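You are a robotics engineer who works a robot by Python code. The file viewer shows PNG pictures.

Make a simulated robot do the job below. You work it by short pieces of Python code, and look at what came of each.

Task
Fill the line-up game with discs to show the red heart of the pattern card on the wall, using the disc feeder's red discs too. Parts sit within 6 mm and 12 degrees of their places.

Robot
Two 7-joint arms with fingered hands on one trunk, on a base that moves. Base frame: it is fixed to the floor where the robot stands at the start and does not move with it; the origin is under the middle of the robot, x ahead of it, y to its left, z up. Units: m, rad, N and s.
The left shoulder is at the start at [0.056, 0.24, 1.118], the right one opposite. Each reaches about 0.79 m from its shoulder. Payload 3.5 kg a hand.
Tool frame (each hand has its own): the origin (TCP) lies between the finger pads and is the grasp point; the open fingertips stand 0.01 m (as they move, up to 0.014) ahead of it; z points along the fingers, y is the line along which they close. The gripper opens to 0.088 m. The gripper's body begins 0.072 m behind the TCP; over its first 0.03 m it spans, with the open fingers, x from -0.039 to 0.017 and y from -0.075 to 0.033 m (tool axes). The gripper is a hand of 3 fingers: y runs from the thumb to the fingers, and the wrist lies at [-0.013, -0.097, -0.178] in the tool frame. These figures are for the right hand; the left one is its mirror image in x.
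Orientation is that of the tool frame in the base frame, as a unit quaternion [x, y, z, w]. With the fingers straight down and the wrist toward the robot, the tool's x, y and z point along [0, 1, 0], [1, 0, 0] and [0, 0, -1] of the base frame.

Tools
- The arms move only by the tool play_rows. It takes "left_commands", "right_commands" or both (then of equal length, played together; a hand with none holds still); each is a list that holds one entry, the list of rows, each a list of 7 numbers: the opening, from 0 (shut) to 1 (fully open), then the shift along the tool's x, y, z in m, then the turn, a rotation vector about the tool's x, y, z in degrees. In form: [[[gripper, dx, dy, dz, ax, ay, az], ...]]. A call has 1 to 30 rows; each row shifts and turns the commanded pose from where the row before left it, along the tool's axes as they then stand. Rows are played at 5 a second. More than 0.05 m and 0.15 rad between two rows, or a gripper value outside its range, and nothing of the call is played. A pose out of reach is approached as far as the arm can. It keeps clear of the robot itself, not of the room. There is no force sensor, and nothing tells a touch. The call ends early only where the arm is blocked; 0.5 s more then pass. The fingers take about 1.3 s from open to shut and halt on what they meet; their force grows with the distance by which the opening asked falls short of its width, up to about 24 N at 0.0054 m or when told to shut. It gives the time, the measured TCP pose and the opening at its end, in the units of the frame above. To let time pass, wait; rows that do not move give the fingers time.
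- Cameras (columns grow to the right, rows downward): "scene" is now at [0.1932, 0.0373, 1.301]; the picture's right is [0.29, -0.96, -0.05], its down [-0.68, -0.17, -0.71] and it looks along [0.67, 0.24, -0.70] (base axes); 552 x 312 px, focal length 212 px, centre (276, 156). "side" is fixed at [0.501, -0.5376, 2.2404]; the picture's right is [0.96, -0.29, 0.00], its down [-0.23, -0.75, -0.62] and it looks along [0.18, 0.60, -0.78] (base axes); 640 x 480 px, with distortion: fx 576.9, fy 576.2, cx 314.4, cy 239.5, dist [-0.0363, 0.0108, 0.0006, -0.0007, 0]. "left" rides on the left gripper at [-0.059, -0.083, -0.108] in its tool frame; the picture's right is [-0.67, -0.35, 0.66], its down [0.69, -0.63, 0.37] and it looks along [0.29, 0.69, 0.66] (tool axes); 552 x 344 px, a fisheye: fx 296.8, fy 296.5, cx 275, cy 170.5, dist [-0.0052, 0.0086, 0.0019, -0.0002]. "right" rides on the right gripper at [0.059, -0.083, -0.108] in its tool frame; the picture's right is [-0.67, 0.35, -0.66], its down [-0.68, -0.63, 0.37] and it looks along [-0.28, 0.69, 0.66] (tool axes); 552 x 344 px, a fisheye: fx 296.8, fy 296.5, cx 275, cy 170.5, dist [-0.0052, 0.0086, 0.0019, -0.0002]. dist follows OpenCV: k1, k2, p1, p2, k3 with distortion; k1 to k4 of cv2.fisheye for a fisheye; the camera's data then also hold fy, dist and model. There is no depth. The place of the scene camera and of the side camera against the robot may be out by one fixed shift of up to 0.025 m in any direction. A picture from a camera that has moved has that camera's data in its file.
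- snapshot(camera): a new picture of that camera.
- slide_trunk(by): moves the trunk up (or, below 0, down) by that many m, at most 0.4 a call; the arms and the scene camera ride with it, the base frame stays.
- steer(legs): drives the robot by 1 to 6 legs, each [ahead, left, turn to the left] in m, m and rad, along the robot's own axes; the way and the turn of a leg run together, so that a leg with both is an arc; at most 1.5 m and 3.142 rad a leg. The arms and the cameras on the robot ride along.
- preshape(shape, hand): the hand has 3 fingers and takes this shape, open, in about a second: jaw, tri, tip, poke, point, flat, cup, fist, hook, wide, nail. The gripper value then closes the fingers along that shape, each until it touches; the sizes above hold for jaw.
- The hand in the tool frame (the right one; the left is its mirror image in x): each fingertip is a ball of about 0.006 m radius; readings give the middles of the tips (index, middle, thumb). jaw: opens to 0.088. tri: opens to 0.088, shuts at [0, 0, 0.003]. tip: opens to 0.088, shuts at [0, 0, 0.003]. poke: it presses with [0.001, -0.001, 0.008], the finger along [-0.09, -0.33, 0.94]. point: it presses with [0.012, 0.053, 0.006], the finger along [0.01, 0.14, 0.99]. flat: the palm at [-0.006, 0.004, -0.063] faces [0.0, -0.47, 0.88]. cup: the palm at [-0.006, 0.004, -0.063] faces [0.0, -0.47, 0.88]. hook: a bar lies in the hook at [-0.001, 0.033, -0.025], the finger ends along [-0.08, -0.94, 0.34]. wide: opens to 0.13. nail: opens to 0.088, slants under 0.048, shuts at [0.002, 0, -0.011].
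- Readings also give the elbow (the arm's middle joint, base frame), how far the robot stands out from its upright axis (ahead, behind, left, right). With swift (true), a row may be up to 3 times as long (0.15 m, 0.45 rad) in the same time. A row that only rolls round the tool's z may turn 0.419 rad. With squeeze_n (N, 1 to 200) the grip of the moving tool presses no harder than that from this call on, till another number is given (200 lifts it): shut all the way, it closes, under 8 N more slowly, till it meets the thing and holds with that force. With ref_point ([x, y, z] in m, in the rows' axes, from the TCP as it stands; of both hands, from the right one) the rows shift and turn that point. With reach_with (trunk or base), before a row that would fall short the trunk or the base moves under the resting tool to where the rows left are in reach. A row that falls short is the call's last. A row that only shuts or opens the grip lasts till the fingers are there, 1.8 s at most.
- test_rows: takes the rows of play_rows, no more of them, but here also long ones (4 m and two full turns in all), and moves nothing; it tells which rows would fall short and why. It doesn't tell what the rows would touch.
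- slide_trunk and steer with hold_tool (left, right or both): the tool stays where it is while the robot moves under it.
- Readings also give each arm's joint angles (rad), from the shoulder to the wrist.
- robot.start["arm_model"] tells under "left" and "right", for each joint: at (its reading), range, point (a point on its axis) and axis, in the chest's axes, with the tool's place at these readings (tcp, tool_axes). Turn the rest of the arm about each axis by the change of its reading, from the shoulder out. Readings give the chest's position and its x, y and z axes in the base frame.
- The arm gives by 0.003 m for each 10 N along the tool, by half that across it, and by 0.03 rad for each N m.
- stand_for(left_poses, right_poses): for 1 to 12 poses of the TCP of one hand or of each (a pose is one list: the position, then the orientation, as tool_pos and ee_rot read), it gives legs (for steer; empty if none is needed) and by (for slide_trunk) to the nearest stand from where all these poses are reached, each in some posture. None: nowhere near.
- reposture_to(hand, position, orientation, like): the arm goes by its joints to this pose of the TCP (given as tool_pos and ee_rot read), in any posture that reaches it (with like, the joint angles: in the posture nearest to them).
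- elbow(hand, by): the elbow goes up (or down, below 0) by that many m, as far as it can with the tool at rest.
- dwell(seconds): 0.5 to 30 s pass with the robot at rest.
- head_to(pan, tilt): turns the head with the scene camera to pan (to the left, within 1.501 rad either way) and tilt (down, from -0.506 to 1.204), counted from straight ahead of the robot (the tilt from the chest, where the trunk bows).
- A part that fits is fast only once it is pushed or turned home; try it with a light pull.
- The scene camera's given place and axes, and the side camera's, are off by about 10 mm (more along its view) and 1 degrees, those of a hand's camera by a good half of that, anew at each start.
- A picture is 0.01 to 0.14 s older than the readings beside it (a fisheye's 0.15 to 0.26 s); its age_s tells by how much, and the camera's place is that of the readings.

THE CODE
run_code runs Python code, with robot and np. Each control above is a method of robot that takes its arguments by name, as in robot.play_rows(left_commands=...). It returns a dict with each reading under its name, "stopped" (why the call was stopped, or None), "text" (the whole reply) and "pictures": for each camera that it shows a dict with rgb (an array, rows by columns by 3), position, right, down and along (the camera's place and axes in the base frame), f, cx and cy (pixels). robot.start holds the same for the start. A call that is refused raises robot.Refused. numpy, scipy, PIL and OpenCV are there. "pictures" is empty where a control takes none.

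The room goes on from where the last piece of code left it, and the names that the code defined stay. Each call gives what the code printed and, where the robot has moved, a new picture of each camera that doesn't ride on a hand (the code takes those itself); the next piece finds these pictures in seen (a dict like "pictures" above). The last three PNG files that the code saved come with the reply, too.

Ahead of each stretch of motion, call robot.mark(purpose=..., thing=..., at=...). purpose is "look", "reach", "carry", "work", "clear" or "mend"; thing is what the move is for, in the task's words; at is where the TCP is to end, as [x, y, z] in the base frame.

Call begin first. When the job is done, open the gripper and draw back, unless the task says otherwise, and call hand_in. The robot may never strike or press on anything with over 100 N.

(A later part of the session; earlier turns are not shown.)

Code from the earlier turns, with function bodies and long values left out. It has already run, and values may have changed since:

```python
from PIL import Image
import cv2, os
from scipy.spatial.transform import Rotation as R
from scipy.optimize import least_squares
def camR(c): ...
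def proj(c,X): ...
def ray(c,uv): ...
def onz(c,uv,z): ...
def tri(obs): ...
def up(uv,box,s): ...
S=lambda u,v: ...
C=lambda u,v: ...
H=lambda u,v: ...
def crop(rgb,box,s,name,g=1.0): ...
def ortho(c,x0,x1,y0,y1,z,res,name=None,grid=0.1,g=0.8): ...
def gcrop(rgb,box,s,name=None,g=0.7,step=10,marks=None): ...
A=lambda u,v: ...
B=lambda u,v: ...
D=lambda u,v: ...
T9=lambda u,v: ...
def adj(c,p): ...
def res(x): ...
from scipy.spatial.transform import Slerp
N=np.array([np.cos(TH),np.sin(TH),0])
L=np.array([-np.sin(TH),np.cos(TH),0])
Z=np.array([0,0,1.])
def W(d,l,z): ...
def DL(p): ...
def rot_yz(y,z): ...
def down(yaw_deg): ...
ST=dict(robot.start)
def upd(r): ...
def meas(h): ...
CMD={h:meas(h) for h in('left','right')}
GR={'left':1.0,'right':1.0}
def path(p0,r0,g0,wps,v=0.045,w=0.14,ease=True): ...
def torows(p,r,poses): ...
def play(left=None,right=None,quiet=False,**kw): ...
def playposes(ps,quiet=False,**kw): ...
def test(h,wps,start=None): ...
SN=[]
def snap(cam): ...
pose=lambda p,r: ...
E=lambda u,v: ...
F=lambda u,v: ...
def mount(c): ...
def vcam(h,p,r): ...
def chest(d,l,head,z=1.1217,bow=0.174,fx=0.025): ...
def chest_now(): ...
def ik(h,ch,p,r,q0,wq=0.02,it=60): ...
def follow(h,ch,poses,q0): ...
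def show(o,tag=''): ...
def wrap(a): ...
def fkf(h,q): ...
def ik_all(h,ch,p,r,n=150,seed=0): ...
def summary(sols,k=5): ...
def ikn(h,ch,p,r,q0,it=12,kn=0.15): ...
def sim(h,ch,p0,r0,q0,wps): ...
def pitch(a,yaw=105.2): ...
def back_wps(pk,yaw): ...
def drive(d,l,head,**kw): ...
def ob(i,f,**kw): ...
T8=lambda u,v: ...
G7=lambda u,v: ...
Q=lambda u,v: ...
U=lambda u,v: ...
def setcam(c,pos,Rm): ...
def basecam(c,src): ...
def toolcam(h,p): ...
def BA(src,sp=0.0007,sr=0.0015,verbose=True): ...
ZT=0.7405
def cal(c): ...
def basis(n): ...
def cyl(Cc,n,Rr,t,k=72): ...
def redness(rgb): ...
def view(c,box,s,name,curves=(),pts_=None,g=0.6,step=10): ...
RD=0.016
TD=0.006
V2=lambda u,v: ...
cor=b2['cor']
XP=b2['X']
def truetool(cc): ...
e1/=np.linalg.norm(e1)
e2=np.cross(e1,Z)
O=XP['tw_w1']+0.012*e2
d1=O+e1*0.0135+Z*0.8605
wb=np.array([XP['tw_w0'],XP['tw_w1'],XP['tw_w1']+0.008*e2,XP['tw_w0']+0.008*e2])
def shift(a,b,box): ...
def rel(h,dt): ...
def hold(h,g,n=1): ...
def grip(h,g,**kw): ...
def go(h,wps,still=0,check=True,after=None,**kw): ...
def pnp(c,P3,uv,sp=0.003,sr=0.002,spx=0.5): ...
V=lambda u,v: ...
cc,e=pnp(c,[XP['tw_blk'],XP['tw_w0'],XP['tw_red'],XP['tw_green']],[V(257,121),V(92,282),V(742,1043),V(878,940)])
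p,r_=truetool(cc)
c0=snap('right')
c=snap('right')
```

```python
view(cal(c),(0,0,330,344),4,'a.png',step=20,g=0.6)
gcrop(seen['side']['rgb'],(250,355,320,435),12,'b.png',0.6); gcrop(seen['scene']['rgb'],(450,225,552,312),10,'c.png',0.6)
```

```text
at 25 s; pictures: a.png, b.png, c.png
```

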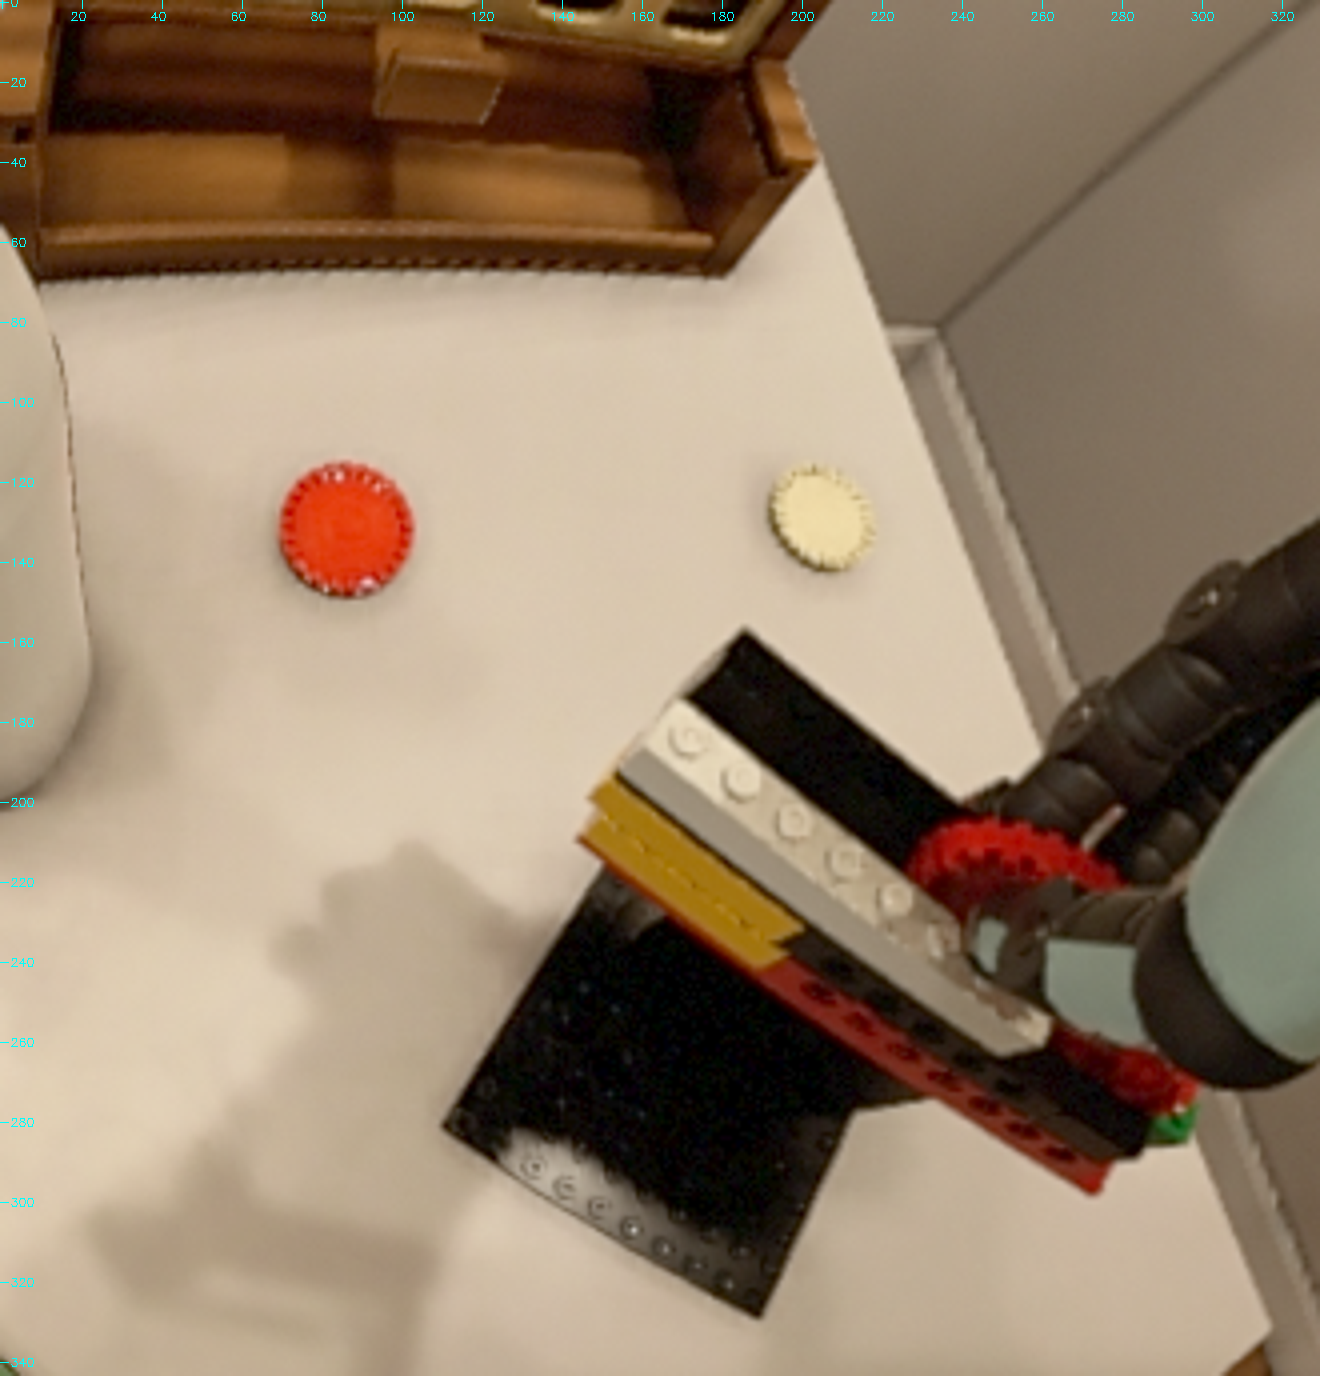

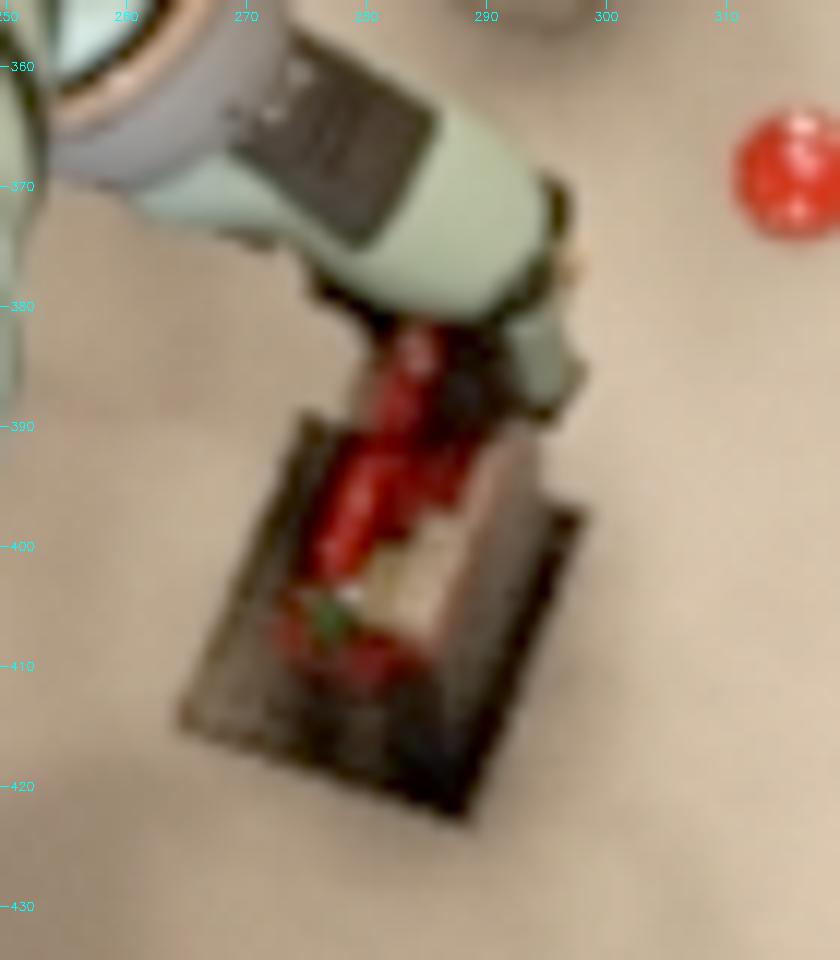

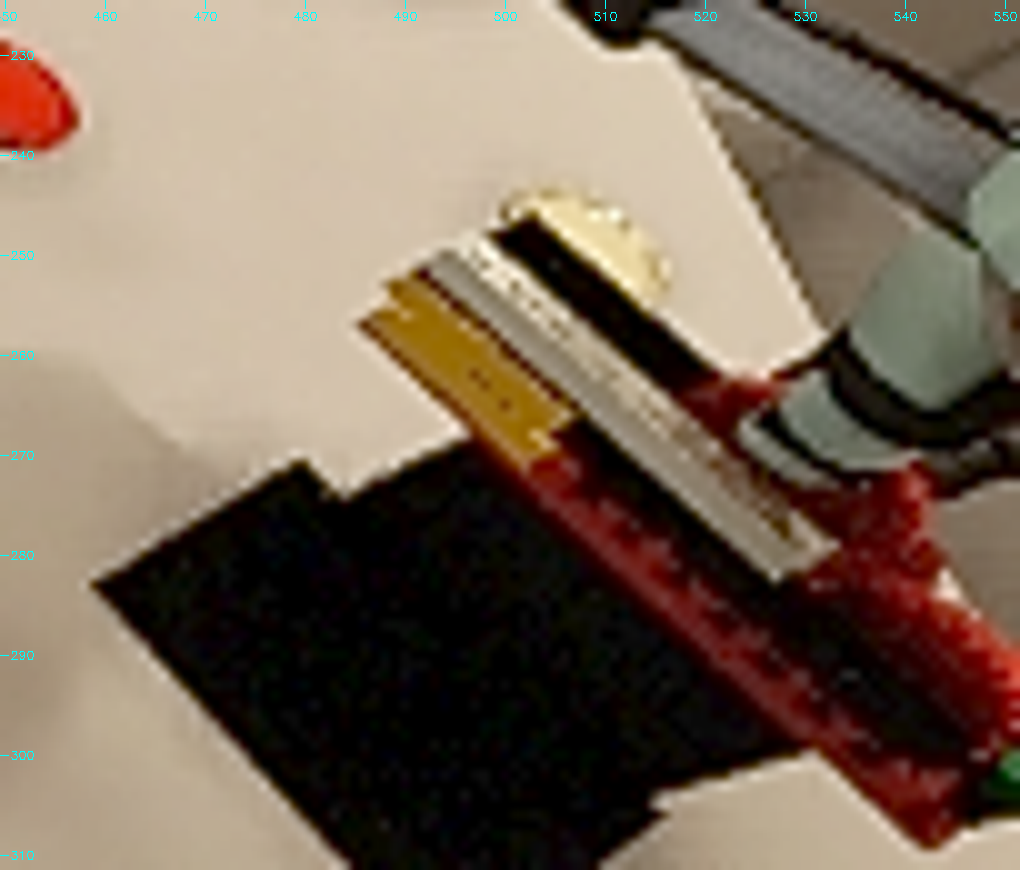

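```python
V=lambda u,v:up((u,v),(0,0),4); Q=lambda u,v:up((u,v),(450,225),10)
cc,e=pnp(c,[XP['red2'],XP['cream2'],XP['g_base_fr']],[V(346,529),V(822,517),V(725,278)],sp=0.002,sr=0.001); print(e)
s2=snap('scene'); cs=adj(s2,cor['scene']); 
cs,e=pnp(s2,[XP['red2']],[Q(22,98)],sp=0.002,sr=0.002)
tn=['tw_a','tw_b','tw_blk','tw_w0','tw_yel','tw_red','tw_green']; uv=[V(440,1127),V(762,1320),V(745,625),V(638,748),V(574,836),V(1098,1197),V(1180,1122)]
TP=np.array([XP[k] for k in tn]); c_=TP[:2].mean(0)+0.035*e2
def mv(x,Pp): return R.from_rotvec(x[3:]).apply(Pp-c_)+c_+x[:3]
s=least_squares(lambda x:(proj(cc,mv(x,TP))-uv).ravel(),np.zeros(6),x_scale=0.001); print('shift mm',DL(s.x[:3])*1000,'rot e1,e2,z',np.degrees([s.x[3:]@e1,s.x[3:]@e2,s.x[5]]),s.fun.round(1))
print((mv(s.x,np.array([XP['tw_a'],XP['tw_b'],XP['tw_c'],XP['tw_a']+XP['tw_c']-XP['tw_b']]))[:,2]-0.7405)*1000)
p,r_=truetool(cc); print('disc place in tool',r_.inv().apply(mv(s.x,d1)-p))
view(cc,(200,170,320,290),9,'a.png',[*cyl(mv(s.x,d1),R.from_rotvec(s.x[3:]).apply(e2),0.0155,TD)],p+r_.apply(c['tips']),g=0.45)
```

```text
[ 0.1  0.3 -0.2 -0.2 -0.  -0.1]
shift mm [-0.4986 -0.6789  2.7493] rot e1,e2,z [0.1386 0.0548 5.8677] [ 0.6  0.2 -0.  -0.4  0.5 -1.4  0.   0.2 -0.3  1.   0.2  0.4 -1.   0. ]
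[1.1481 2.0892 2.2549 1.3139]
disc place in tool [-0.0017 -0.0011  0.0157]
at 25 s; pictures: a.png
```

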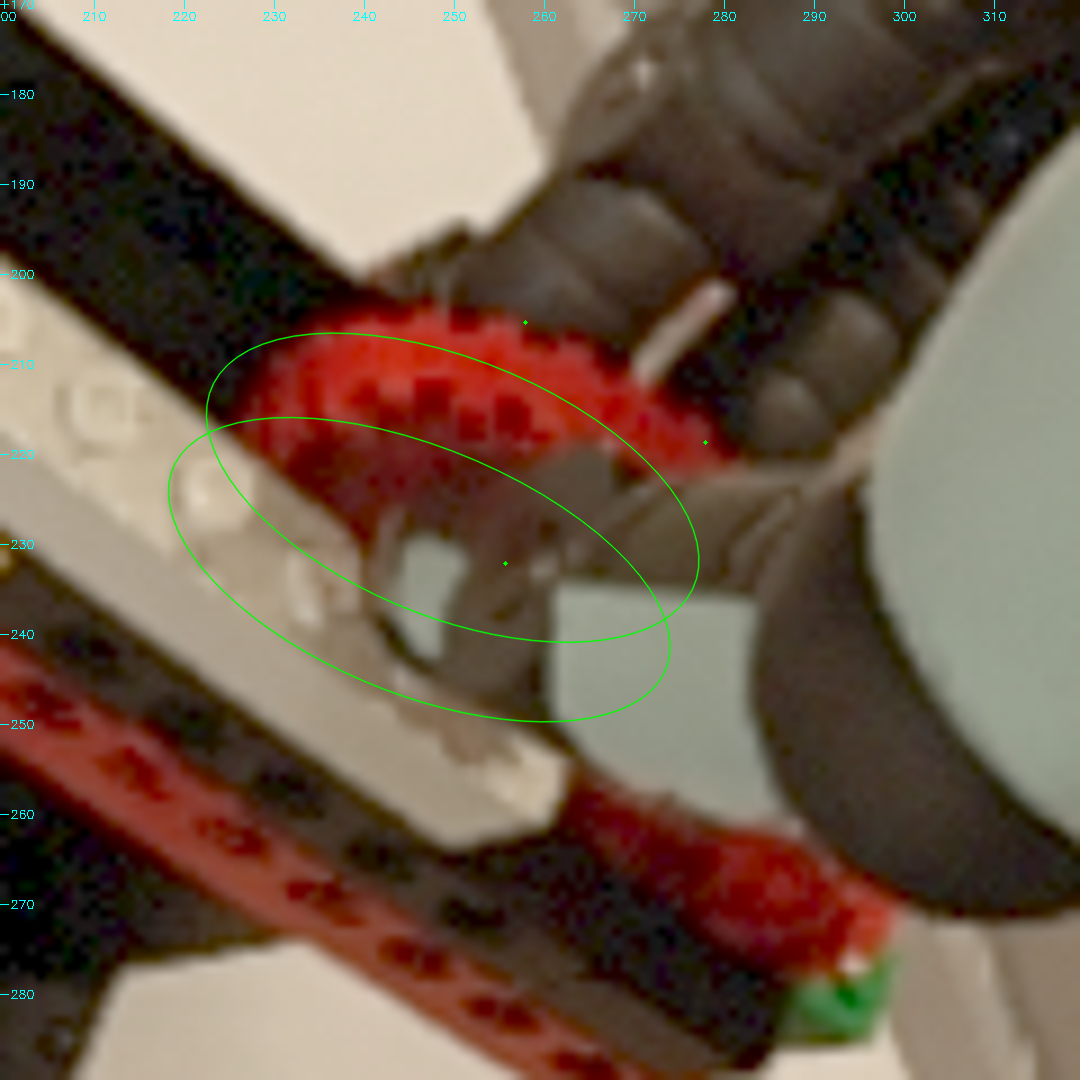

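```python
cprev=c
r=go('right',[(CMD['right'][0]+[0,0,0.0001],CMD['right'][1],0.0),(CMD['right'][0]+[0,0,0.005],CMD['right'][1],0.0,0.002)],still=2,squeeze_n=2.5)
print(ST['right_fingertips'])
c=snap('right'); view(cal(c),(0,0,330,344),4,'a.png',step=20,g=0.6)
for nm_,bx in[('cream',(185,105,228,150)),('red',(60,105,110,155)),('base',(100,265,135,300)),('base2',(170,305,205,340)),('towerend',(140,150,200,215))]: print(nm_,shift(cprev,c,bx))
```

```text
right n 5 t 26.2 dlz [ 0.609  -0.1025  0.8863] err mm [-3.4 -0.8  0.6] deg [ 0.15 -0.06  0.14] open 0.005 j [ 1.96  1.52 -2.19  2.26 -2.67  1.56 -1.33]
[[0.0052, 0.0056, 0.0031], [-0.0083, 0.0079, 0.0027], [-0.0003, -0.0102, 0.0024]]
cream [-2.6204  2.579 ]
red [-0.7318  3.3075]
base [-0.892  -0.4986]
base2 [-3.055  -1.2416]
towerend [-4.717  4.6  ]
at 26 s; pictures: scene, side, a.png
```

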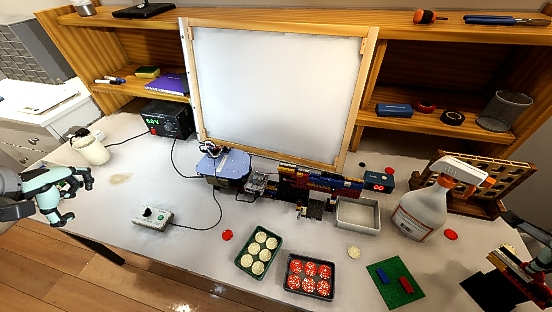

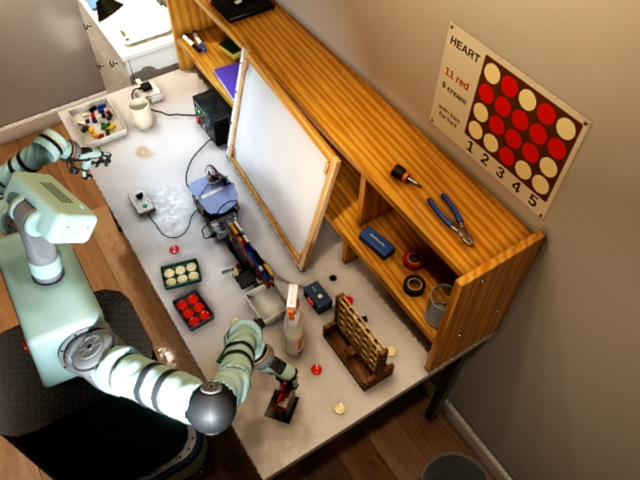

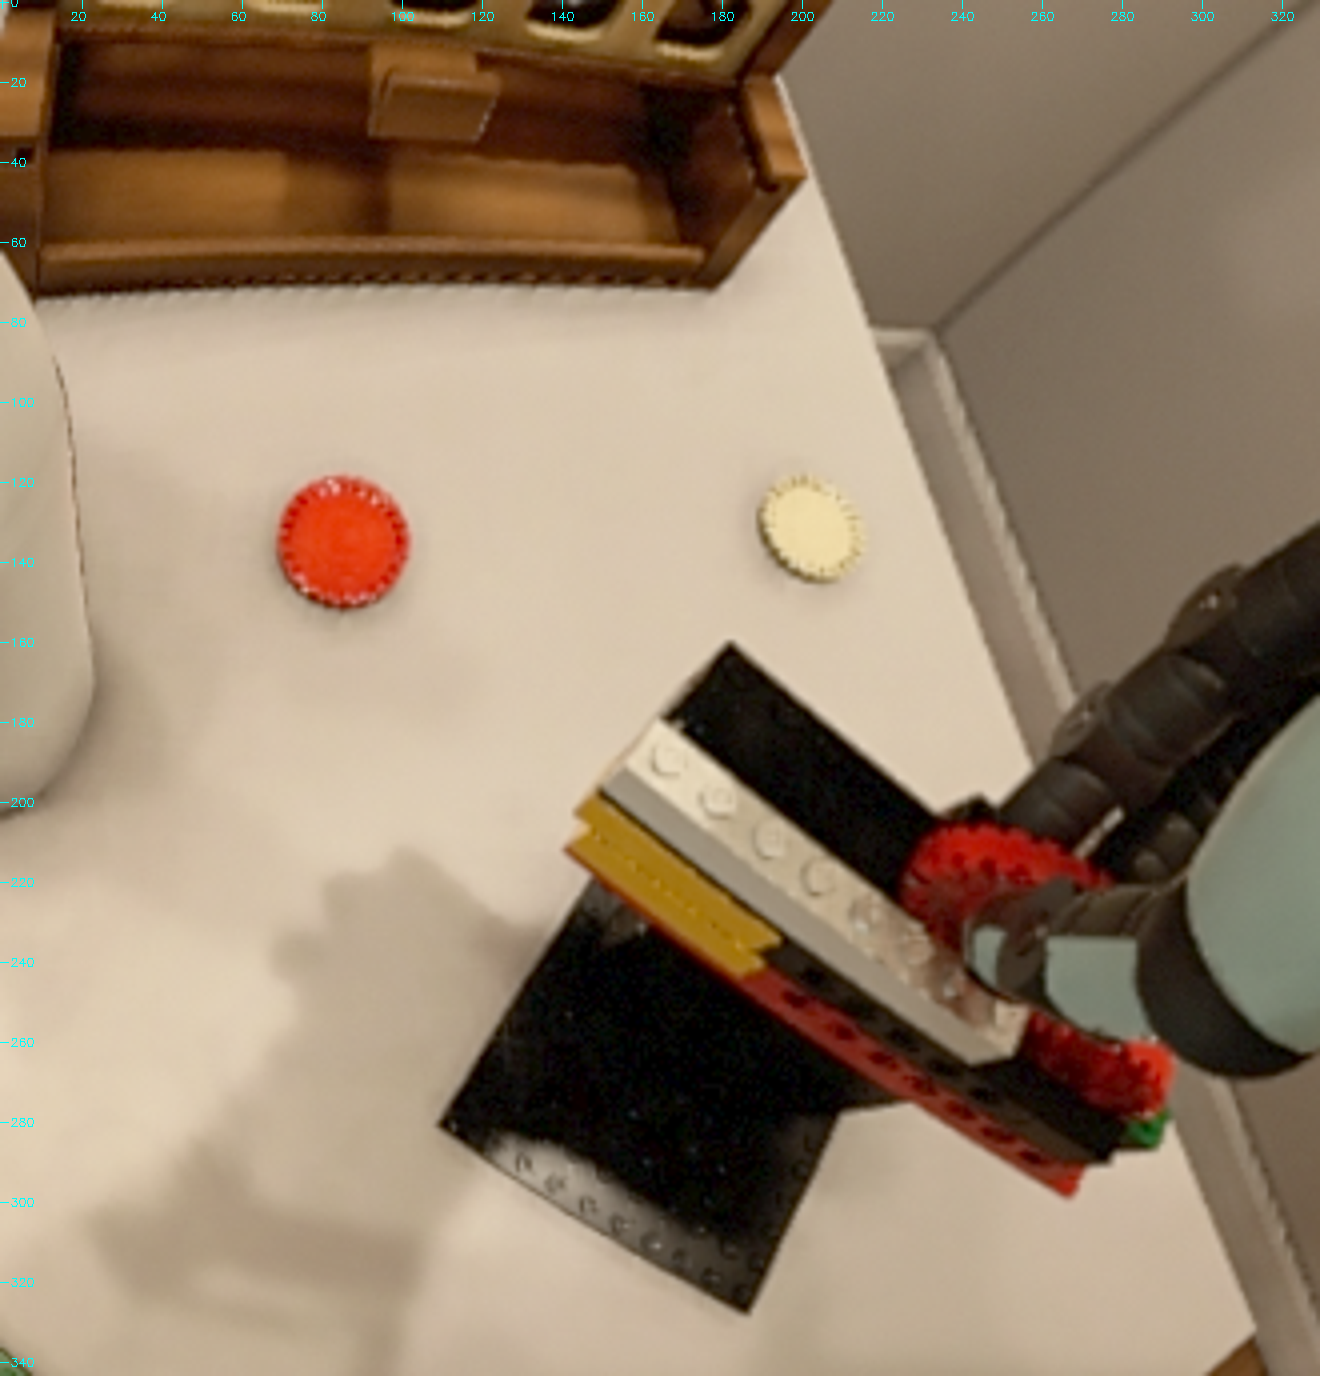

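```python
p0,r0=CMD['right']
r=go('right',[(p0+[0,0,0.016],r0,0.0,0.004),(p0+[0,0,0.06],r0,0.0,0.02)],still=1)
print(ST['right_fingertips'])
c=snap('right'); view(cal(c),(0,0,330,344),4,'a.png',step=20,g=0.6); view(cal(c),(200,170,320,290),9,'b.png',g=0.5); print(c['id'])
```

```text
right n 8 t 28.2 dlz [ 0.6093 -0.1019  0.9457] err mm [-3.1 -0.2  0. ] deg [ 0.26 -0.01  0.14] open 0.006 j [ 2.12  1.62 -2.15  2.29 -2.57  1.68 -1.54]
[[0.0052, 0.0056, 0.0031], [-0.0083, 0.0079, 0.0027], [-0.0003, -0.0102, 0.0024]]
17
at 28 s; pictures: scene, side, a.png, b.png
```

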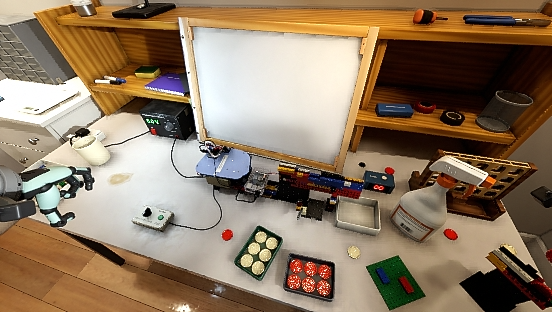

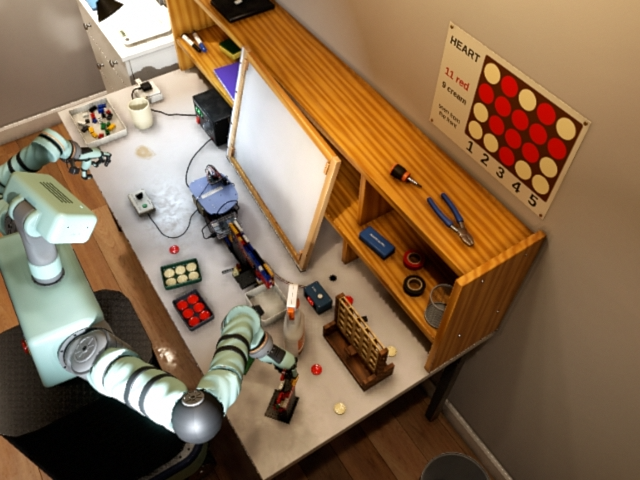

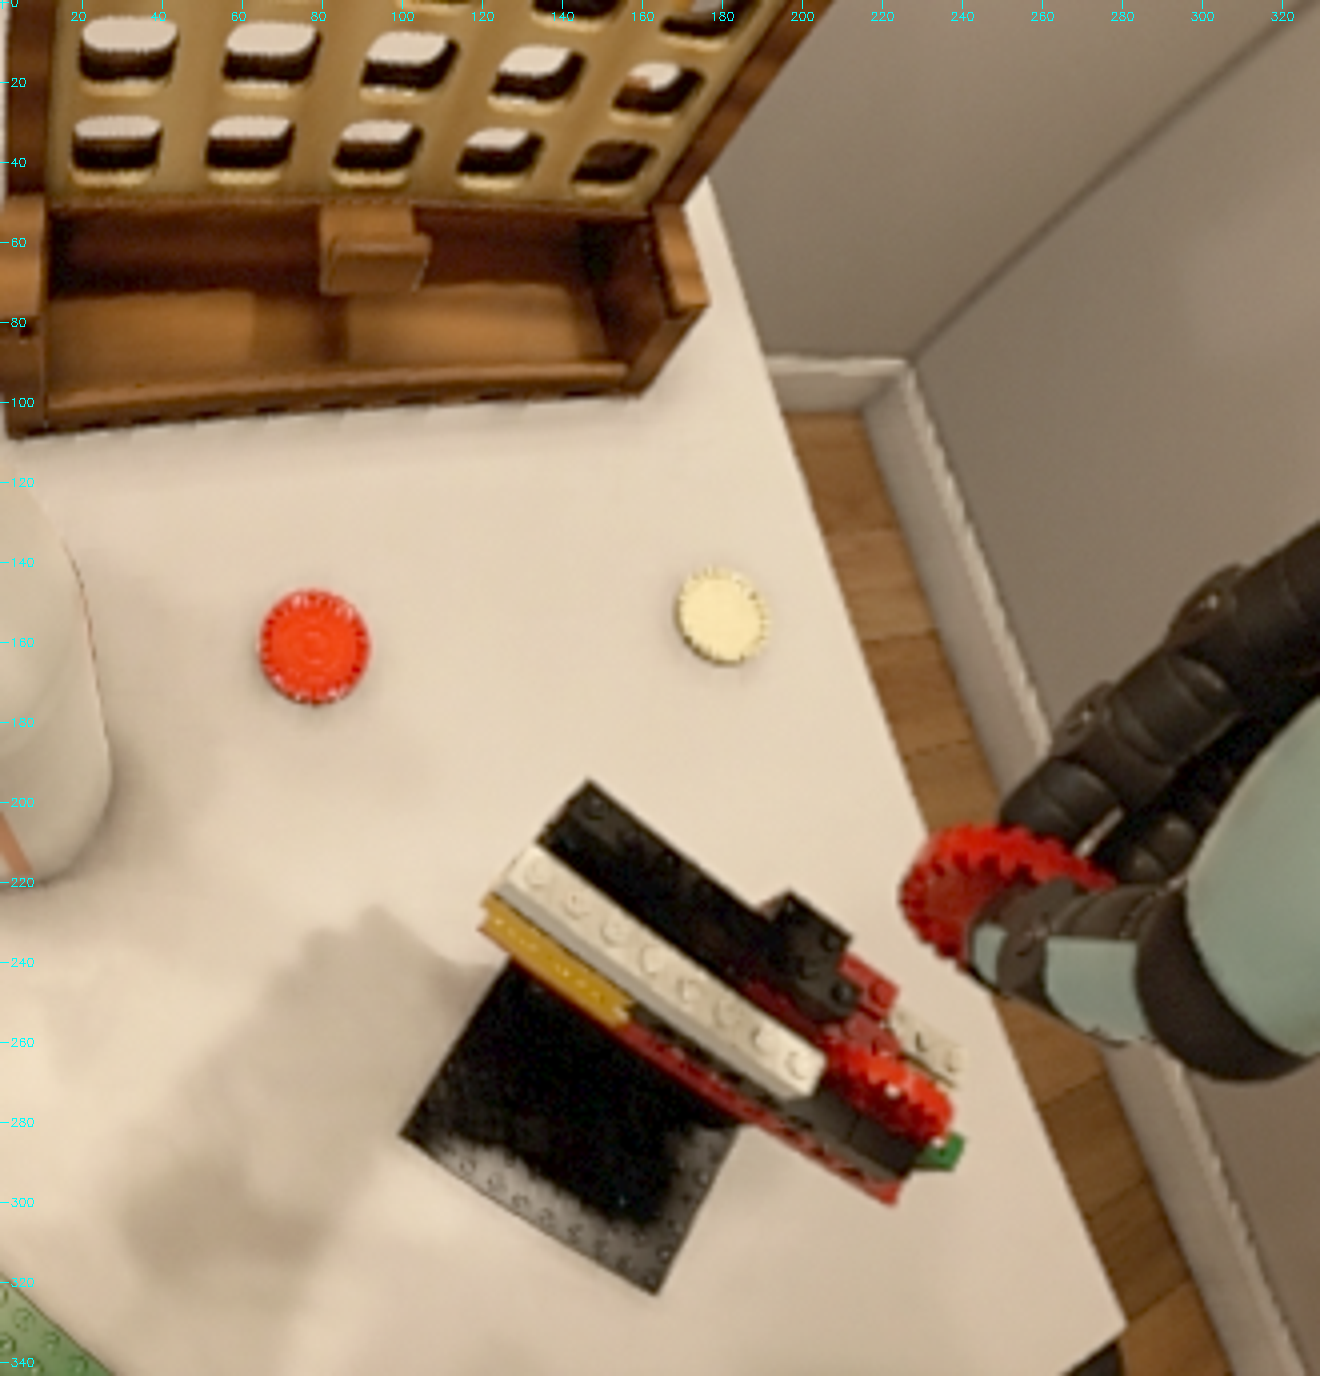

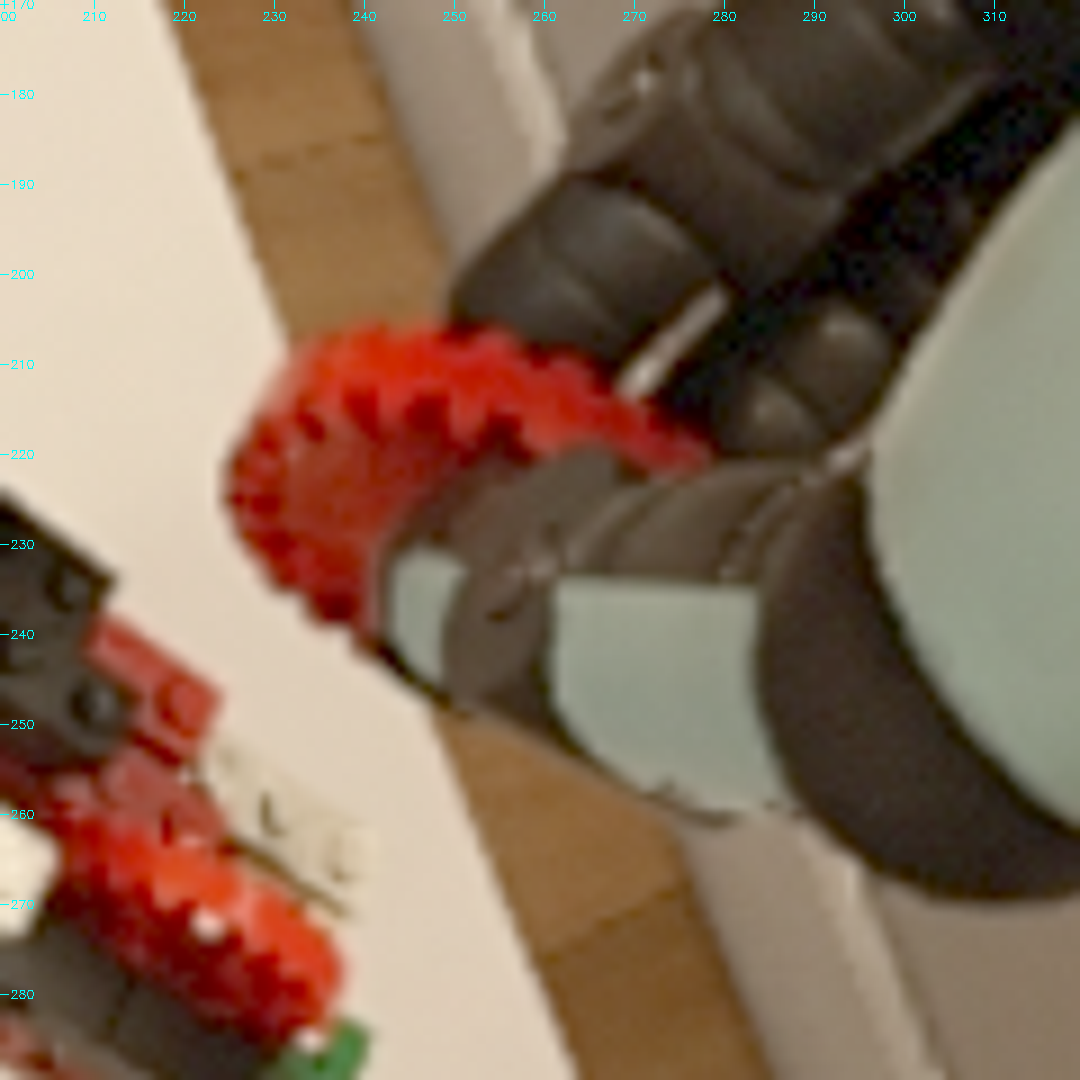

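```python
def hull_dist(cam,Cc,n,Rr,t,uv):
    a,b=cyl(Cc,n,Rr,t,90); pp=proj(cam,np.vstack([a,b])); 
    th=np.linspace(0,2*np.pi,120,endpoint=False); Dn=np.stack([np.cos(th),np.sin(th)],1)
    return ((uv@Dn.T)-(pp@Dn.T).max(0)).max(1)
def outline(img,thr,box,s=6):
    big=cv2.resize(img[box[1]:box[3],box[0]:box[2]],None,fx=s,fy=s,interpolation=cv2.INTER_CUBIC)
    cn=max(cv2.findContours((big>thr).astype(np.uint8),cv2.RETR_EXTERNAL,cv2.CHAIN_APPROX_NONE)[0],key=cv2.contourArea)[:,0]
    return (cn+0.5)/s-0.5+box[:2]
def incam(c,h='right'):
    t=toolcam(h,cor[h]); t['rgb']=c['rgb']; return t
tc=incam(c)
man=np.array([up(p,(200,170),9) for p in[(700,453),(650,412),(590,372),(520,340),(450,325),(380,324),(320,337),(285,365),(255,410),(228,460),(222,495),(235,540),(265,585),(310,622),(358,652)]])
def fitface(tc,uv,x0,sg,Rr=0.0155,t=0.006):
    nf=lambda x:np.array([x[3],1,x[4]])
    s=least_squares(lambda x:np.r_[hull_dist(tc,x[:3],nf(x),Rr,t,uv)/0.5,(x-x0)/sg],x0,x_scale=[.001,.001,.001,.03,.03]); return s.x,nf(s.x)/np.linalg.norm(nf(s.x)),np.round(s.fun[:len(uv)]*0.5,1)
for Rr in(0.015,0.0155,0.016):
  for t in (0.005,0.006):
    x,n,e=fitface(tc,man,np.array([-0.002,-0.0015,0.014,0.12,0.0]),np.array([.003,.001,.003,.08,.08]),Rr,t); print(Rr,t,x,e.std().round(2))
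x,n,e=fitface(tc,man,np.array([-0.002,-0.0015,0.014,0.12,0.0]),np.array([.003,.001,.003,.08,.08]))
view(tc,(200,170,320,290),9,'b.png',cyl(x[:3],n,0.0155,0.006),c['tips'],g=0.5)
for i in(7,9,12,17):
    cc=cal(SN[i]); uv=proj(cc,XP['red2'])[0].astype(int); cn=outline(redness(cc['rgb']),0.45,(uv[0]-24,uv[1]-24,uv[0]+24,uv[1]+24))
    s=least_squares(lambda x:hull_dist(cc,np.r_[x[:2],ZT+0.003],Z,x[2],x[3],cn),np.r_[XP['red2'][:2],0.016,0.006],x_scale=0.001); print(i,s.x,s.fun.std())
```

```text
0.015 0.005 [-0.0025 -0.0011  0.0117  0.0689  0.067 ] 0.27
0.015 0.006 [-0.0027 -0.001   0.0118  0.0772  0.0284] 0.24
0.0155 0.005 [-0.0031 -0.0009  0.012   0.0583  0.0444] 0.3
0.0155 0.006 [-0.0033 -0.0009  0.012   0.0627  0.0064] 0.3
0.016 0.005 [-0.0037 -0.0009  0.0122  0.0406  0.0219] 0.37
0.016 0.006 [-0.0038 -0.0009  0.0121  0.0525 -0.014 ] 0.33
7 [0.7226 0.1308 0.0162 0.0025] 0.11013992731953721
9 [0.7211 0.134  0.0158 0.0036] 0.11433957904691275
12 [0.7246 0.1313 0.0161 0.0034] 0.14102836192165571
17 [0.7225 0.1331 0.016  0.0036] 0.12958772739315208
at 28 s; pictures: b.png
```

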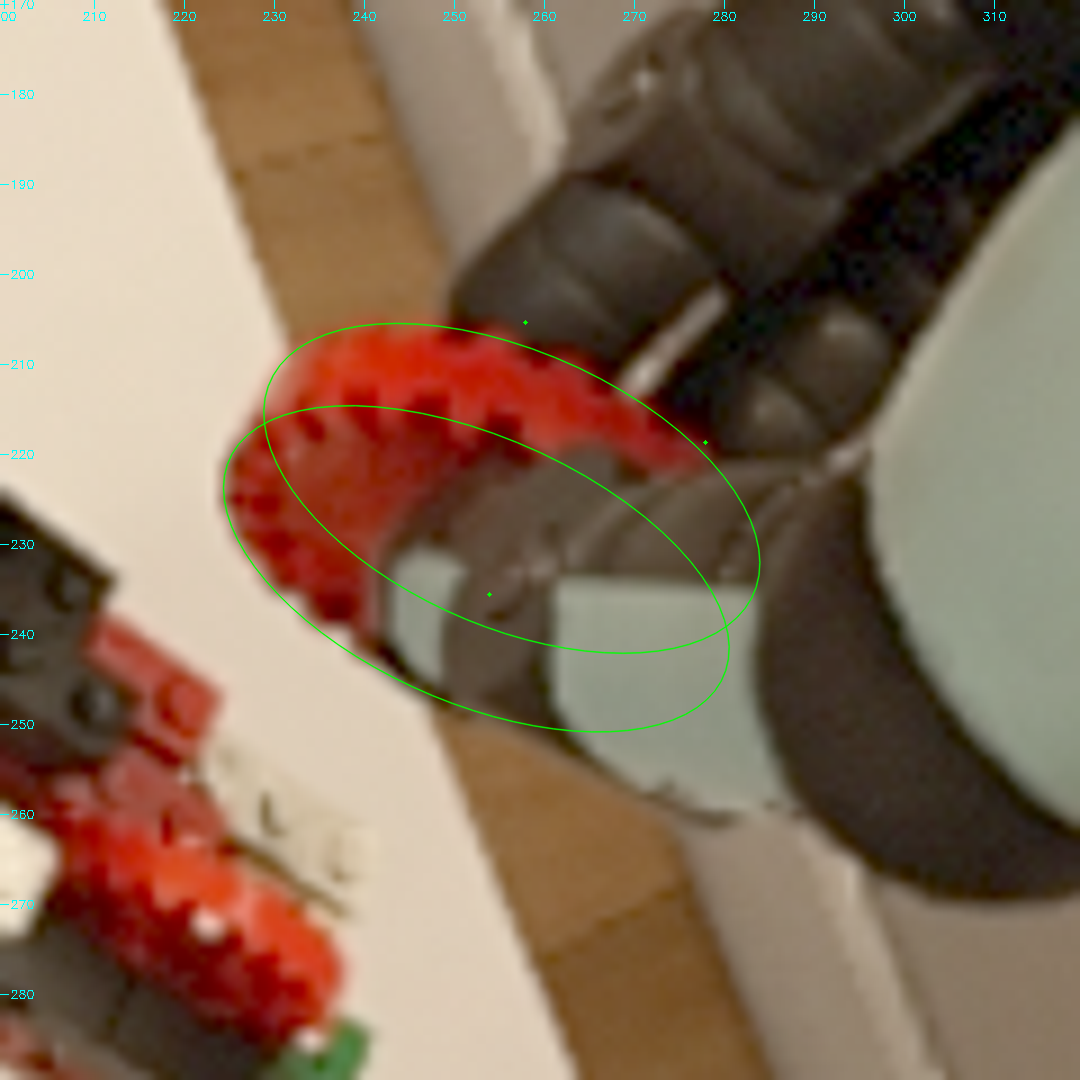

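```python
DC=np.array([-0.003,-0.001,0.012]); DN=np.array([0.08,1,0.02]); DN/=np.linalg.norm(DN)
def align(r,nt,nw):
    a=r.apply(nt); v=np.cross(a,nw); s=np.linalg.norm(v); return R.from_rotvec(v/max(s,1e-12)*np.arctan2(s,a@nw))*r
RG=align(R.from_rotvec(np.radians(10)*N)*down(15.2),DN,N); print(DL(RG.apply([0,0,1])))
tg=W(0.855,-0.083,0.923+0.0155+0.022)-RG.apply(DC)
mid=Slerp([0,1],R.concatenate([CMD['right'][1],RG]))(0.5)
robot.mark(purpose='carry',thing="disc feeder's red disc",at=(tg-[0,0,0.035]).tolist())
r=go('right',[(W(0.72,-0.105,0.995),mid,0.0),(tg,RG,0.0,0.035)],still=2)
c=snap('right'); print(c['id'],ST['right_fingertips'],DL(ST['right_elbow'])); view(cal(c),(0,0,552,344),3,'a.png',step=50,g=0.6)
```

```text
[ 0.0199  0.1728 -0.9848]
right n 10 t 31.2 dlz [ 0.8528 -0.0833  0.9721] err mm [-3.2 -1.1 -0.7] deg [-0.11  0.06  0.08] open 0.006 j [ 1.8   1.24 -1.82  1.22 -1.49  0.76 -2.87]
18 [[0.0052, 0.0056, 0.0031], [-0.0083, 0.0079, 0.0027], [-0.0003, -0.0102, 0.0024]] [ 0.4714 -0.1648  1.2057]
at 31 s; pictures: scene, side, a.png
```

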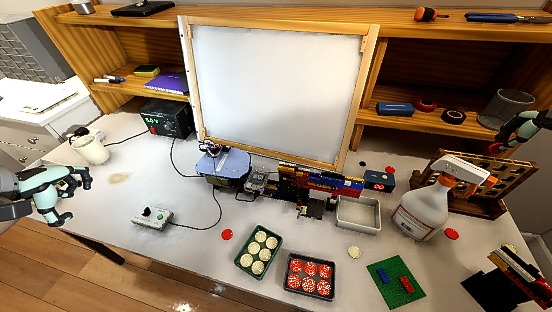

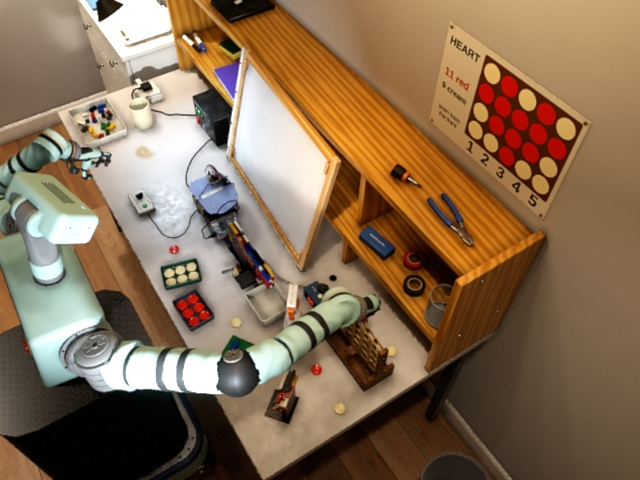

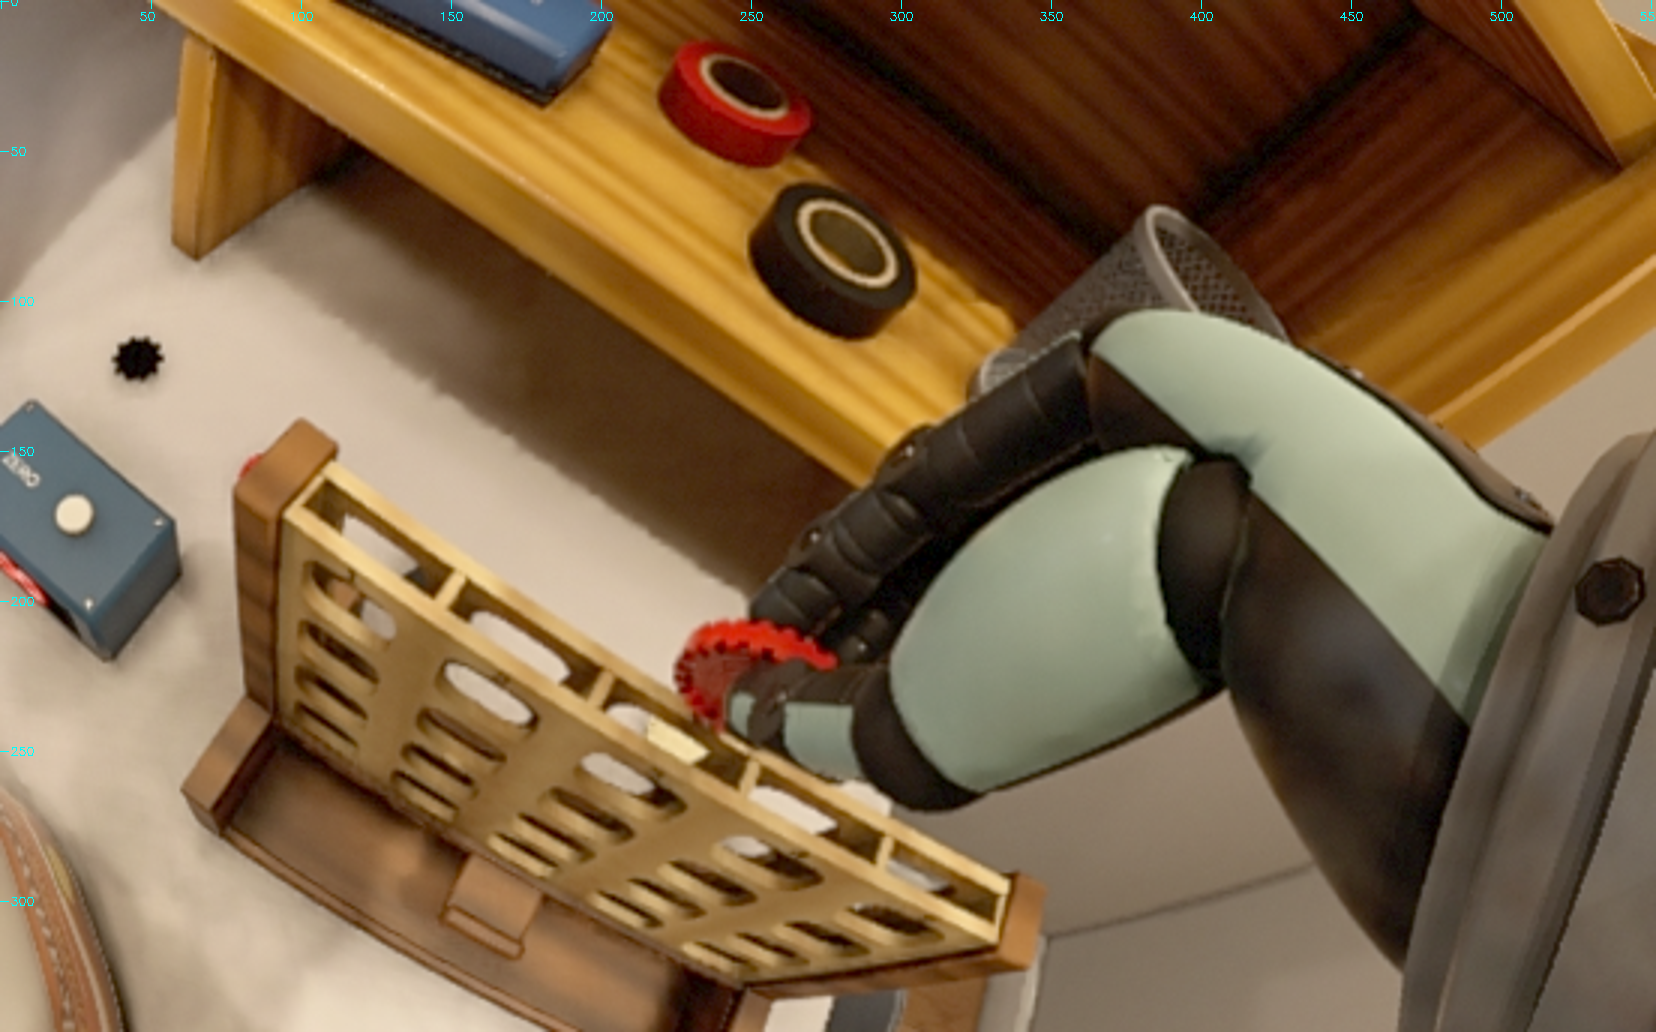

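```python
cG=c; cc=cal(cG)
def rect(cam,org,ax_u,ax_v,ur,vr,res,name=None,g=0.6,tick=0.01):
    us=np.arange(ur[0],ur[1],res); vs=np.arange(vr[0],vr[1],res); Uu,Vv=np.meshgrid(us,vs)
    uv=proj(cam,org+Uu.reshape(-1,1)*ax_u+Vv.reshape(-1,1)*ax_v).reshape(Uu.shape+(2,)).astype(np.float32)
    im=cv2.remap((255*(cam['rgb']/255.)**g).astype(np.uint8),uv[...,0],uv[...,1],cv2.INTER_CUBIC)
    if tick:
        for u in np.arange(np.ceil(ur[0]/tick)*tick,ur[1],tick):
            x=int(round((u-ur[0])/res)); cv2.line(im,(x,0),(x,8),(0,255,255),1); cv2.putText(im,'%d'%round(u*1000),(x-10,20),0,0.35,(0,255,255),1)
        for v in np.arange(np.ceil(vr[0]/tick)*tick,vr[1],tick):
            y=int(round((v-vr[0])/res)); cv2.line(im,(0,y),(8,y),(0,255,255),1); cv2.putText(im,'%d'%round(v*1000),(10,y+4),0,0.35,(0,255,255),1)
    if name: Image.fromarray(im).save(name)
    return im
rect(cc,W(0.855,-0.083,0.922),-L,-N,(-0.12,0.12),(-0.03,0.03),0.00015,'a.png')
view(cc,(60,130,220,290),8,'b.png',g=0.7); view(cc,(190,210,360,344),8,'c.png',g=0.7)
```

```text
at 31 s; pictures: a.png, b.png, c.png
```

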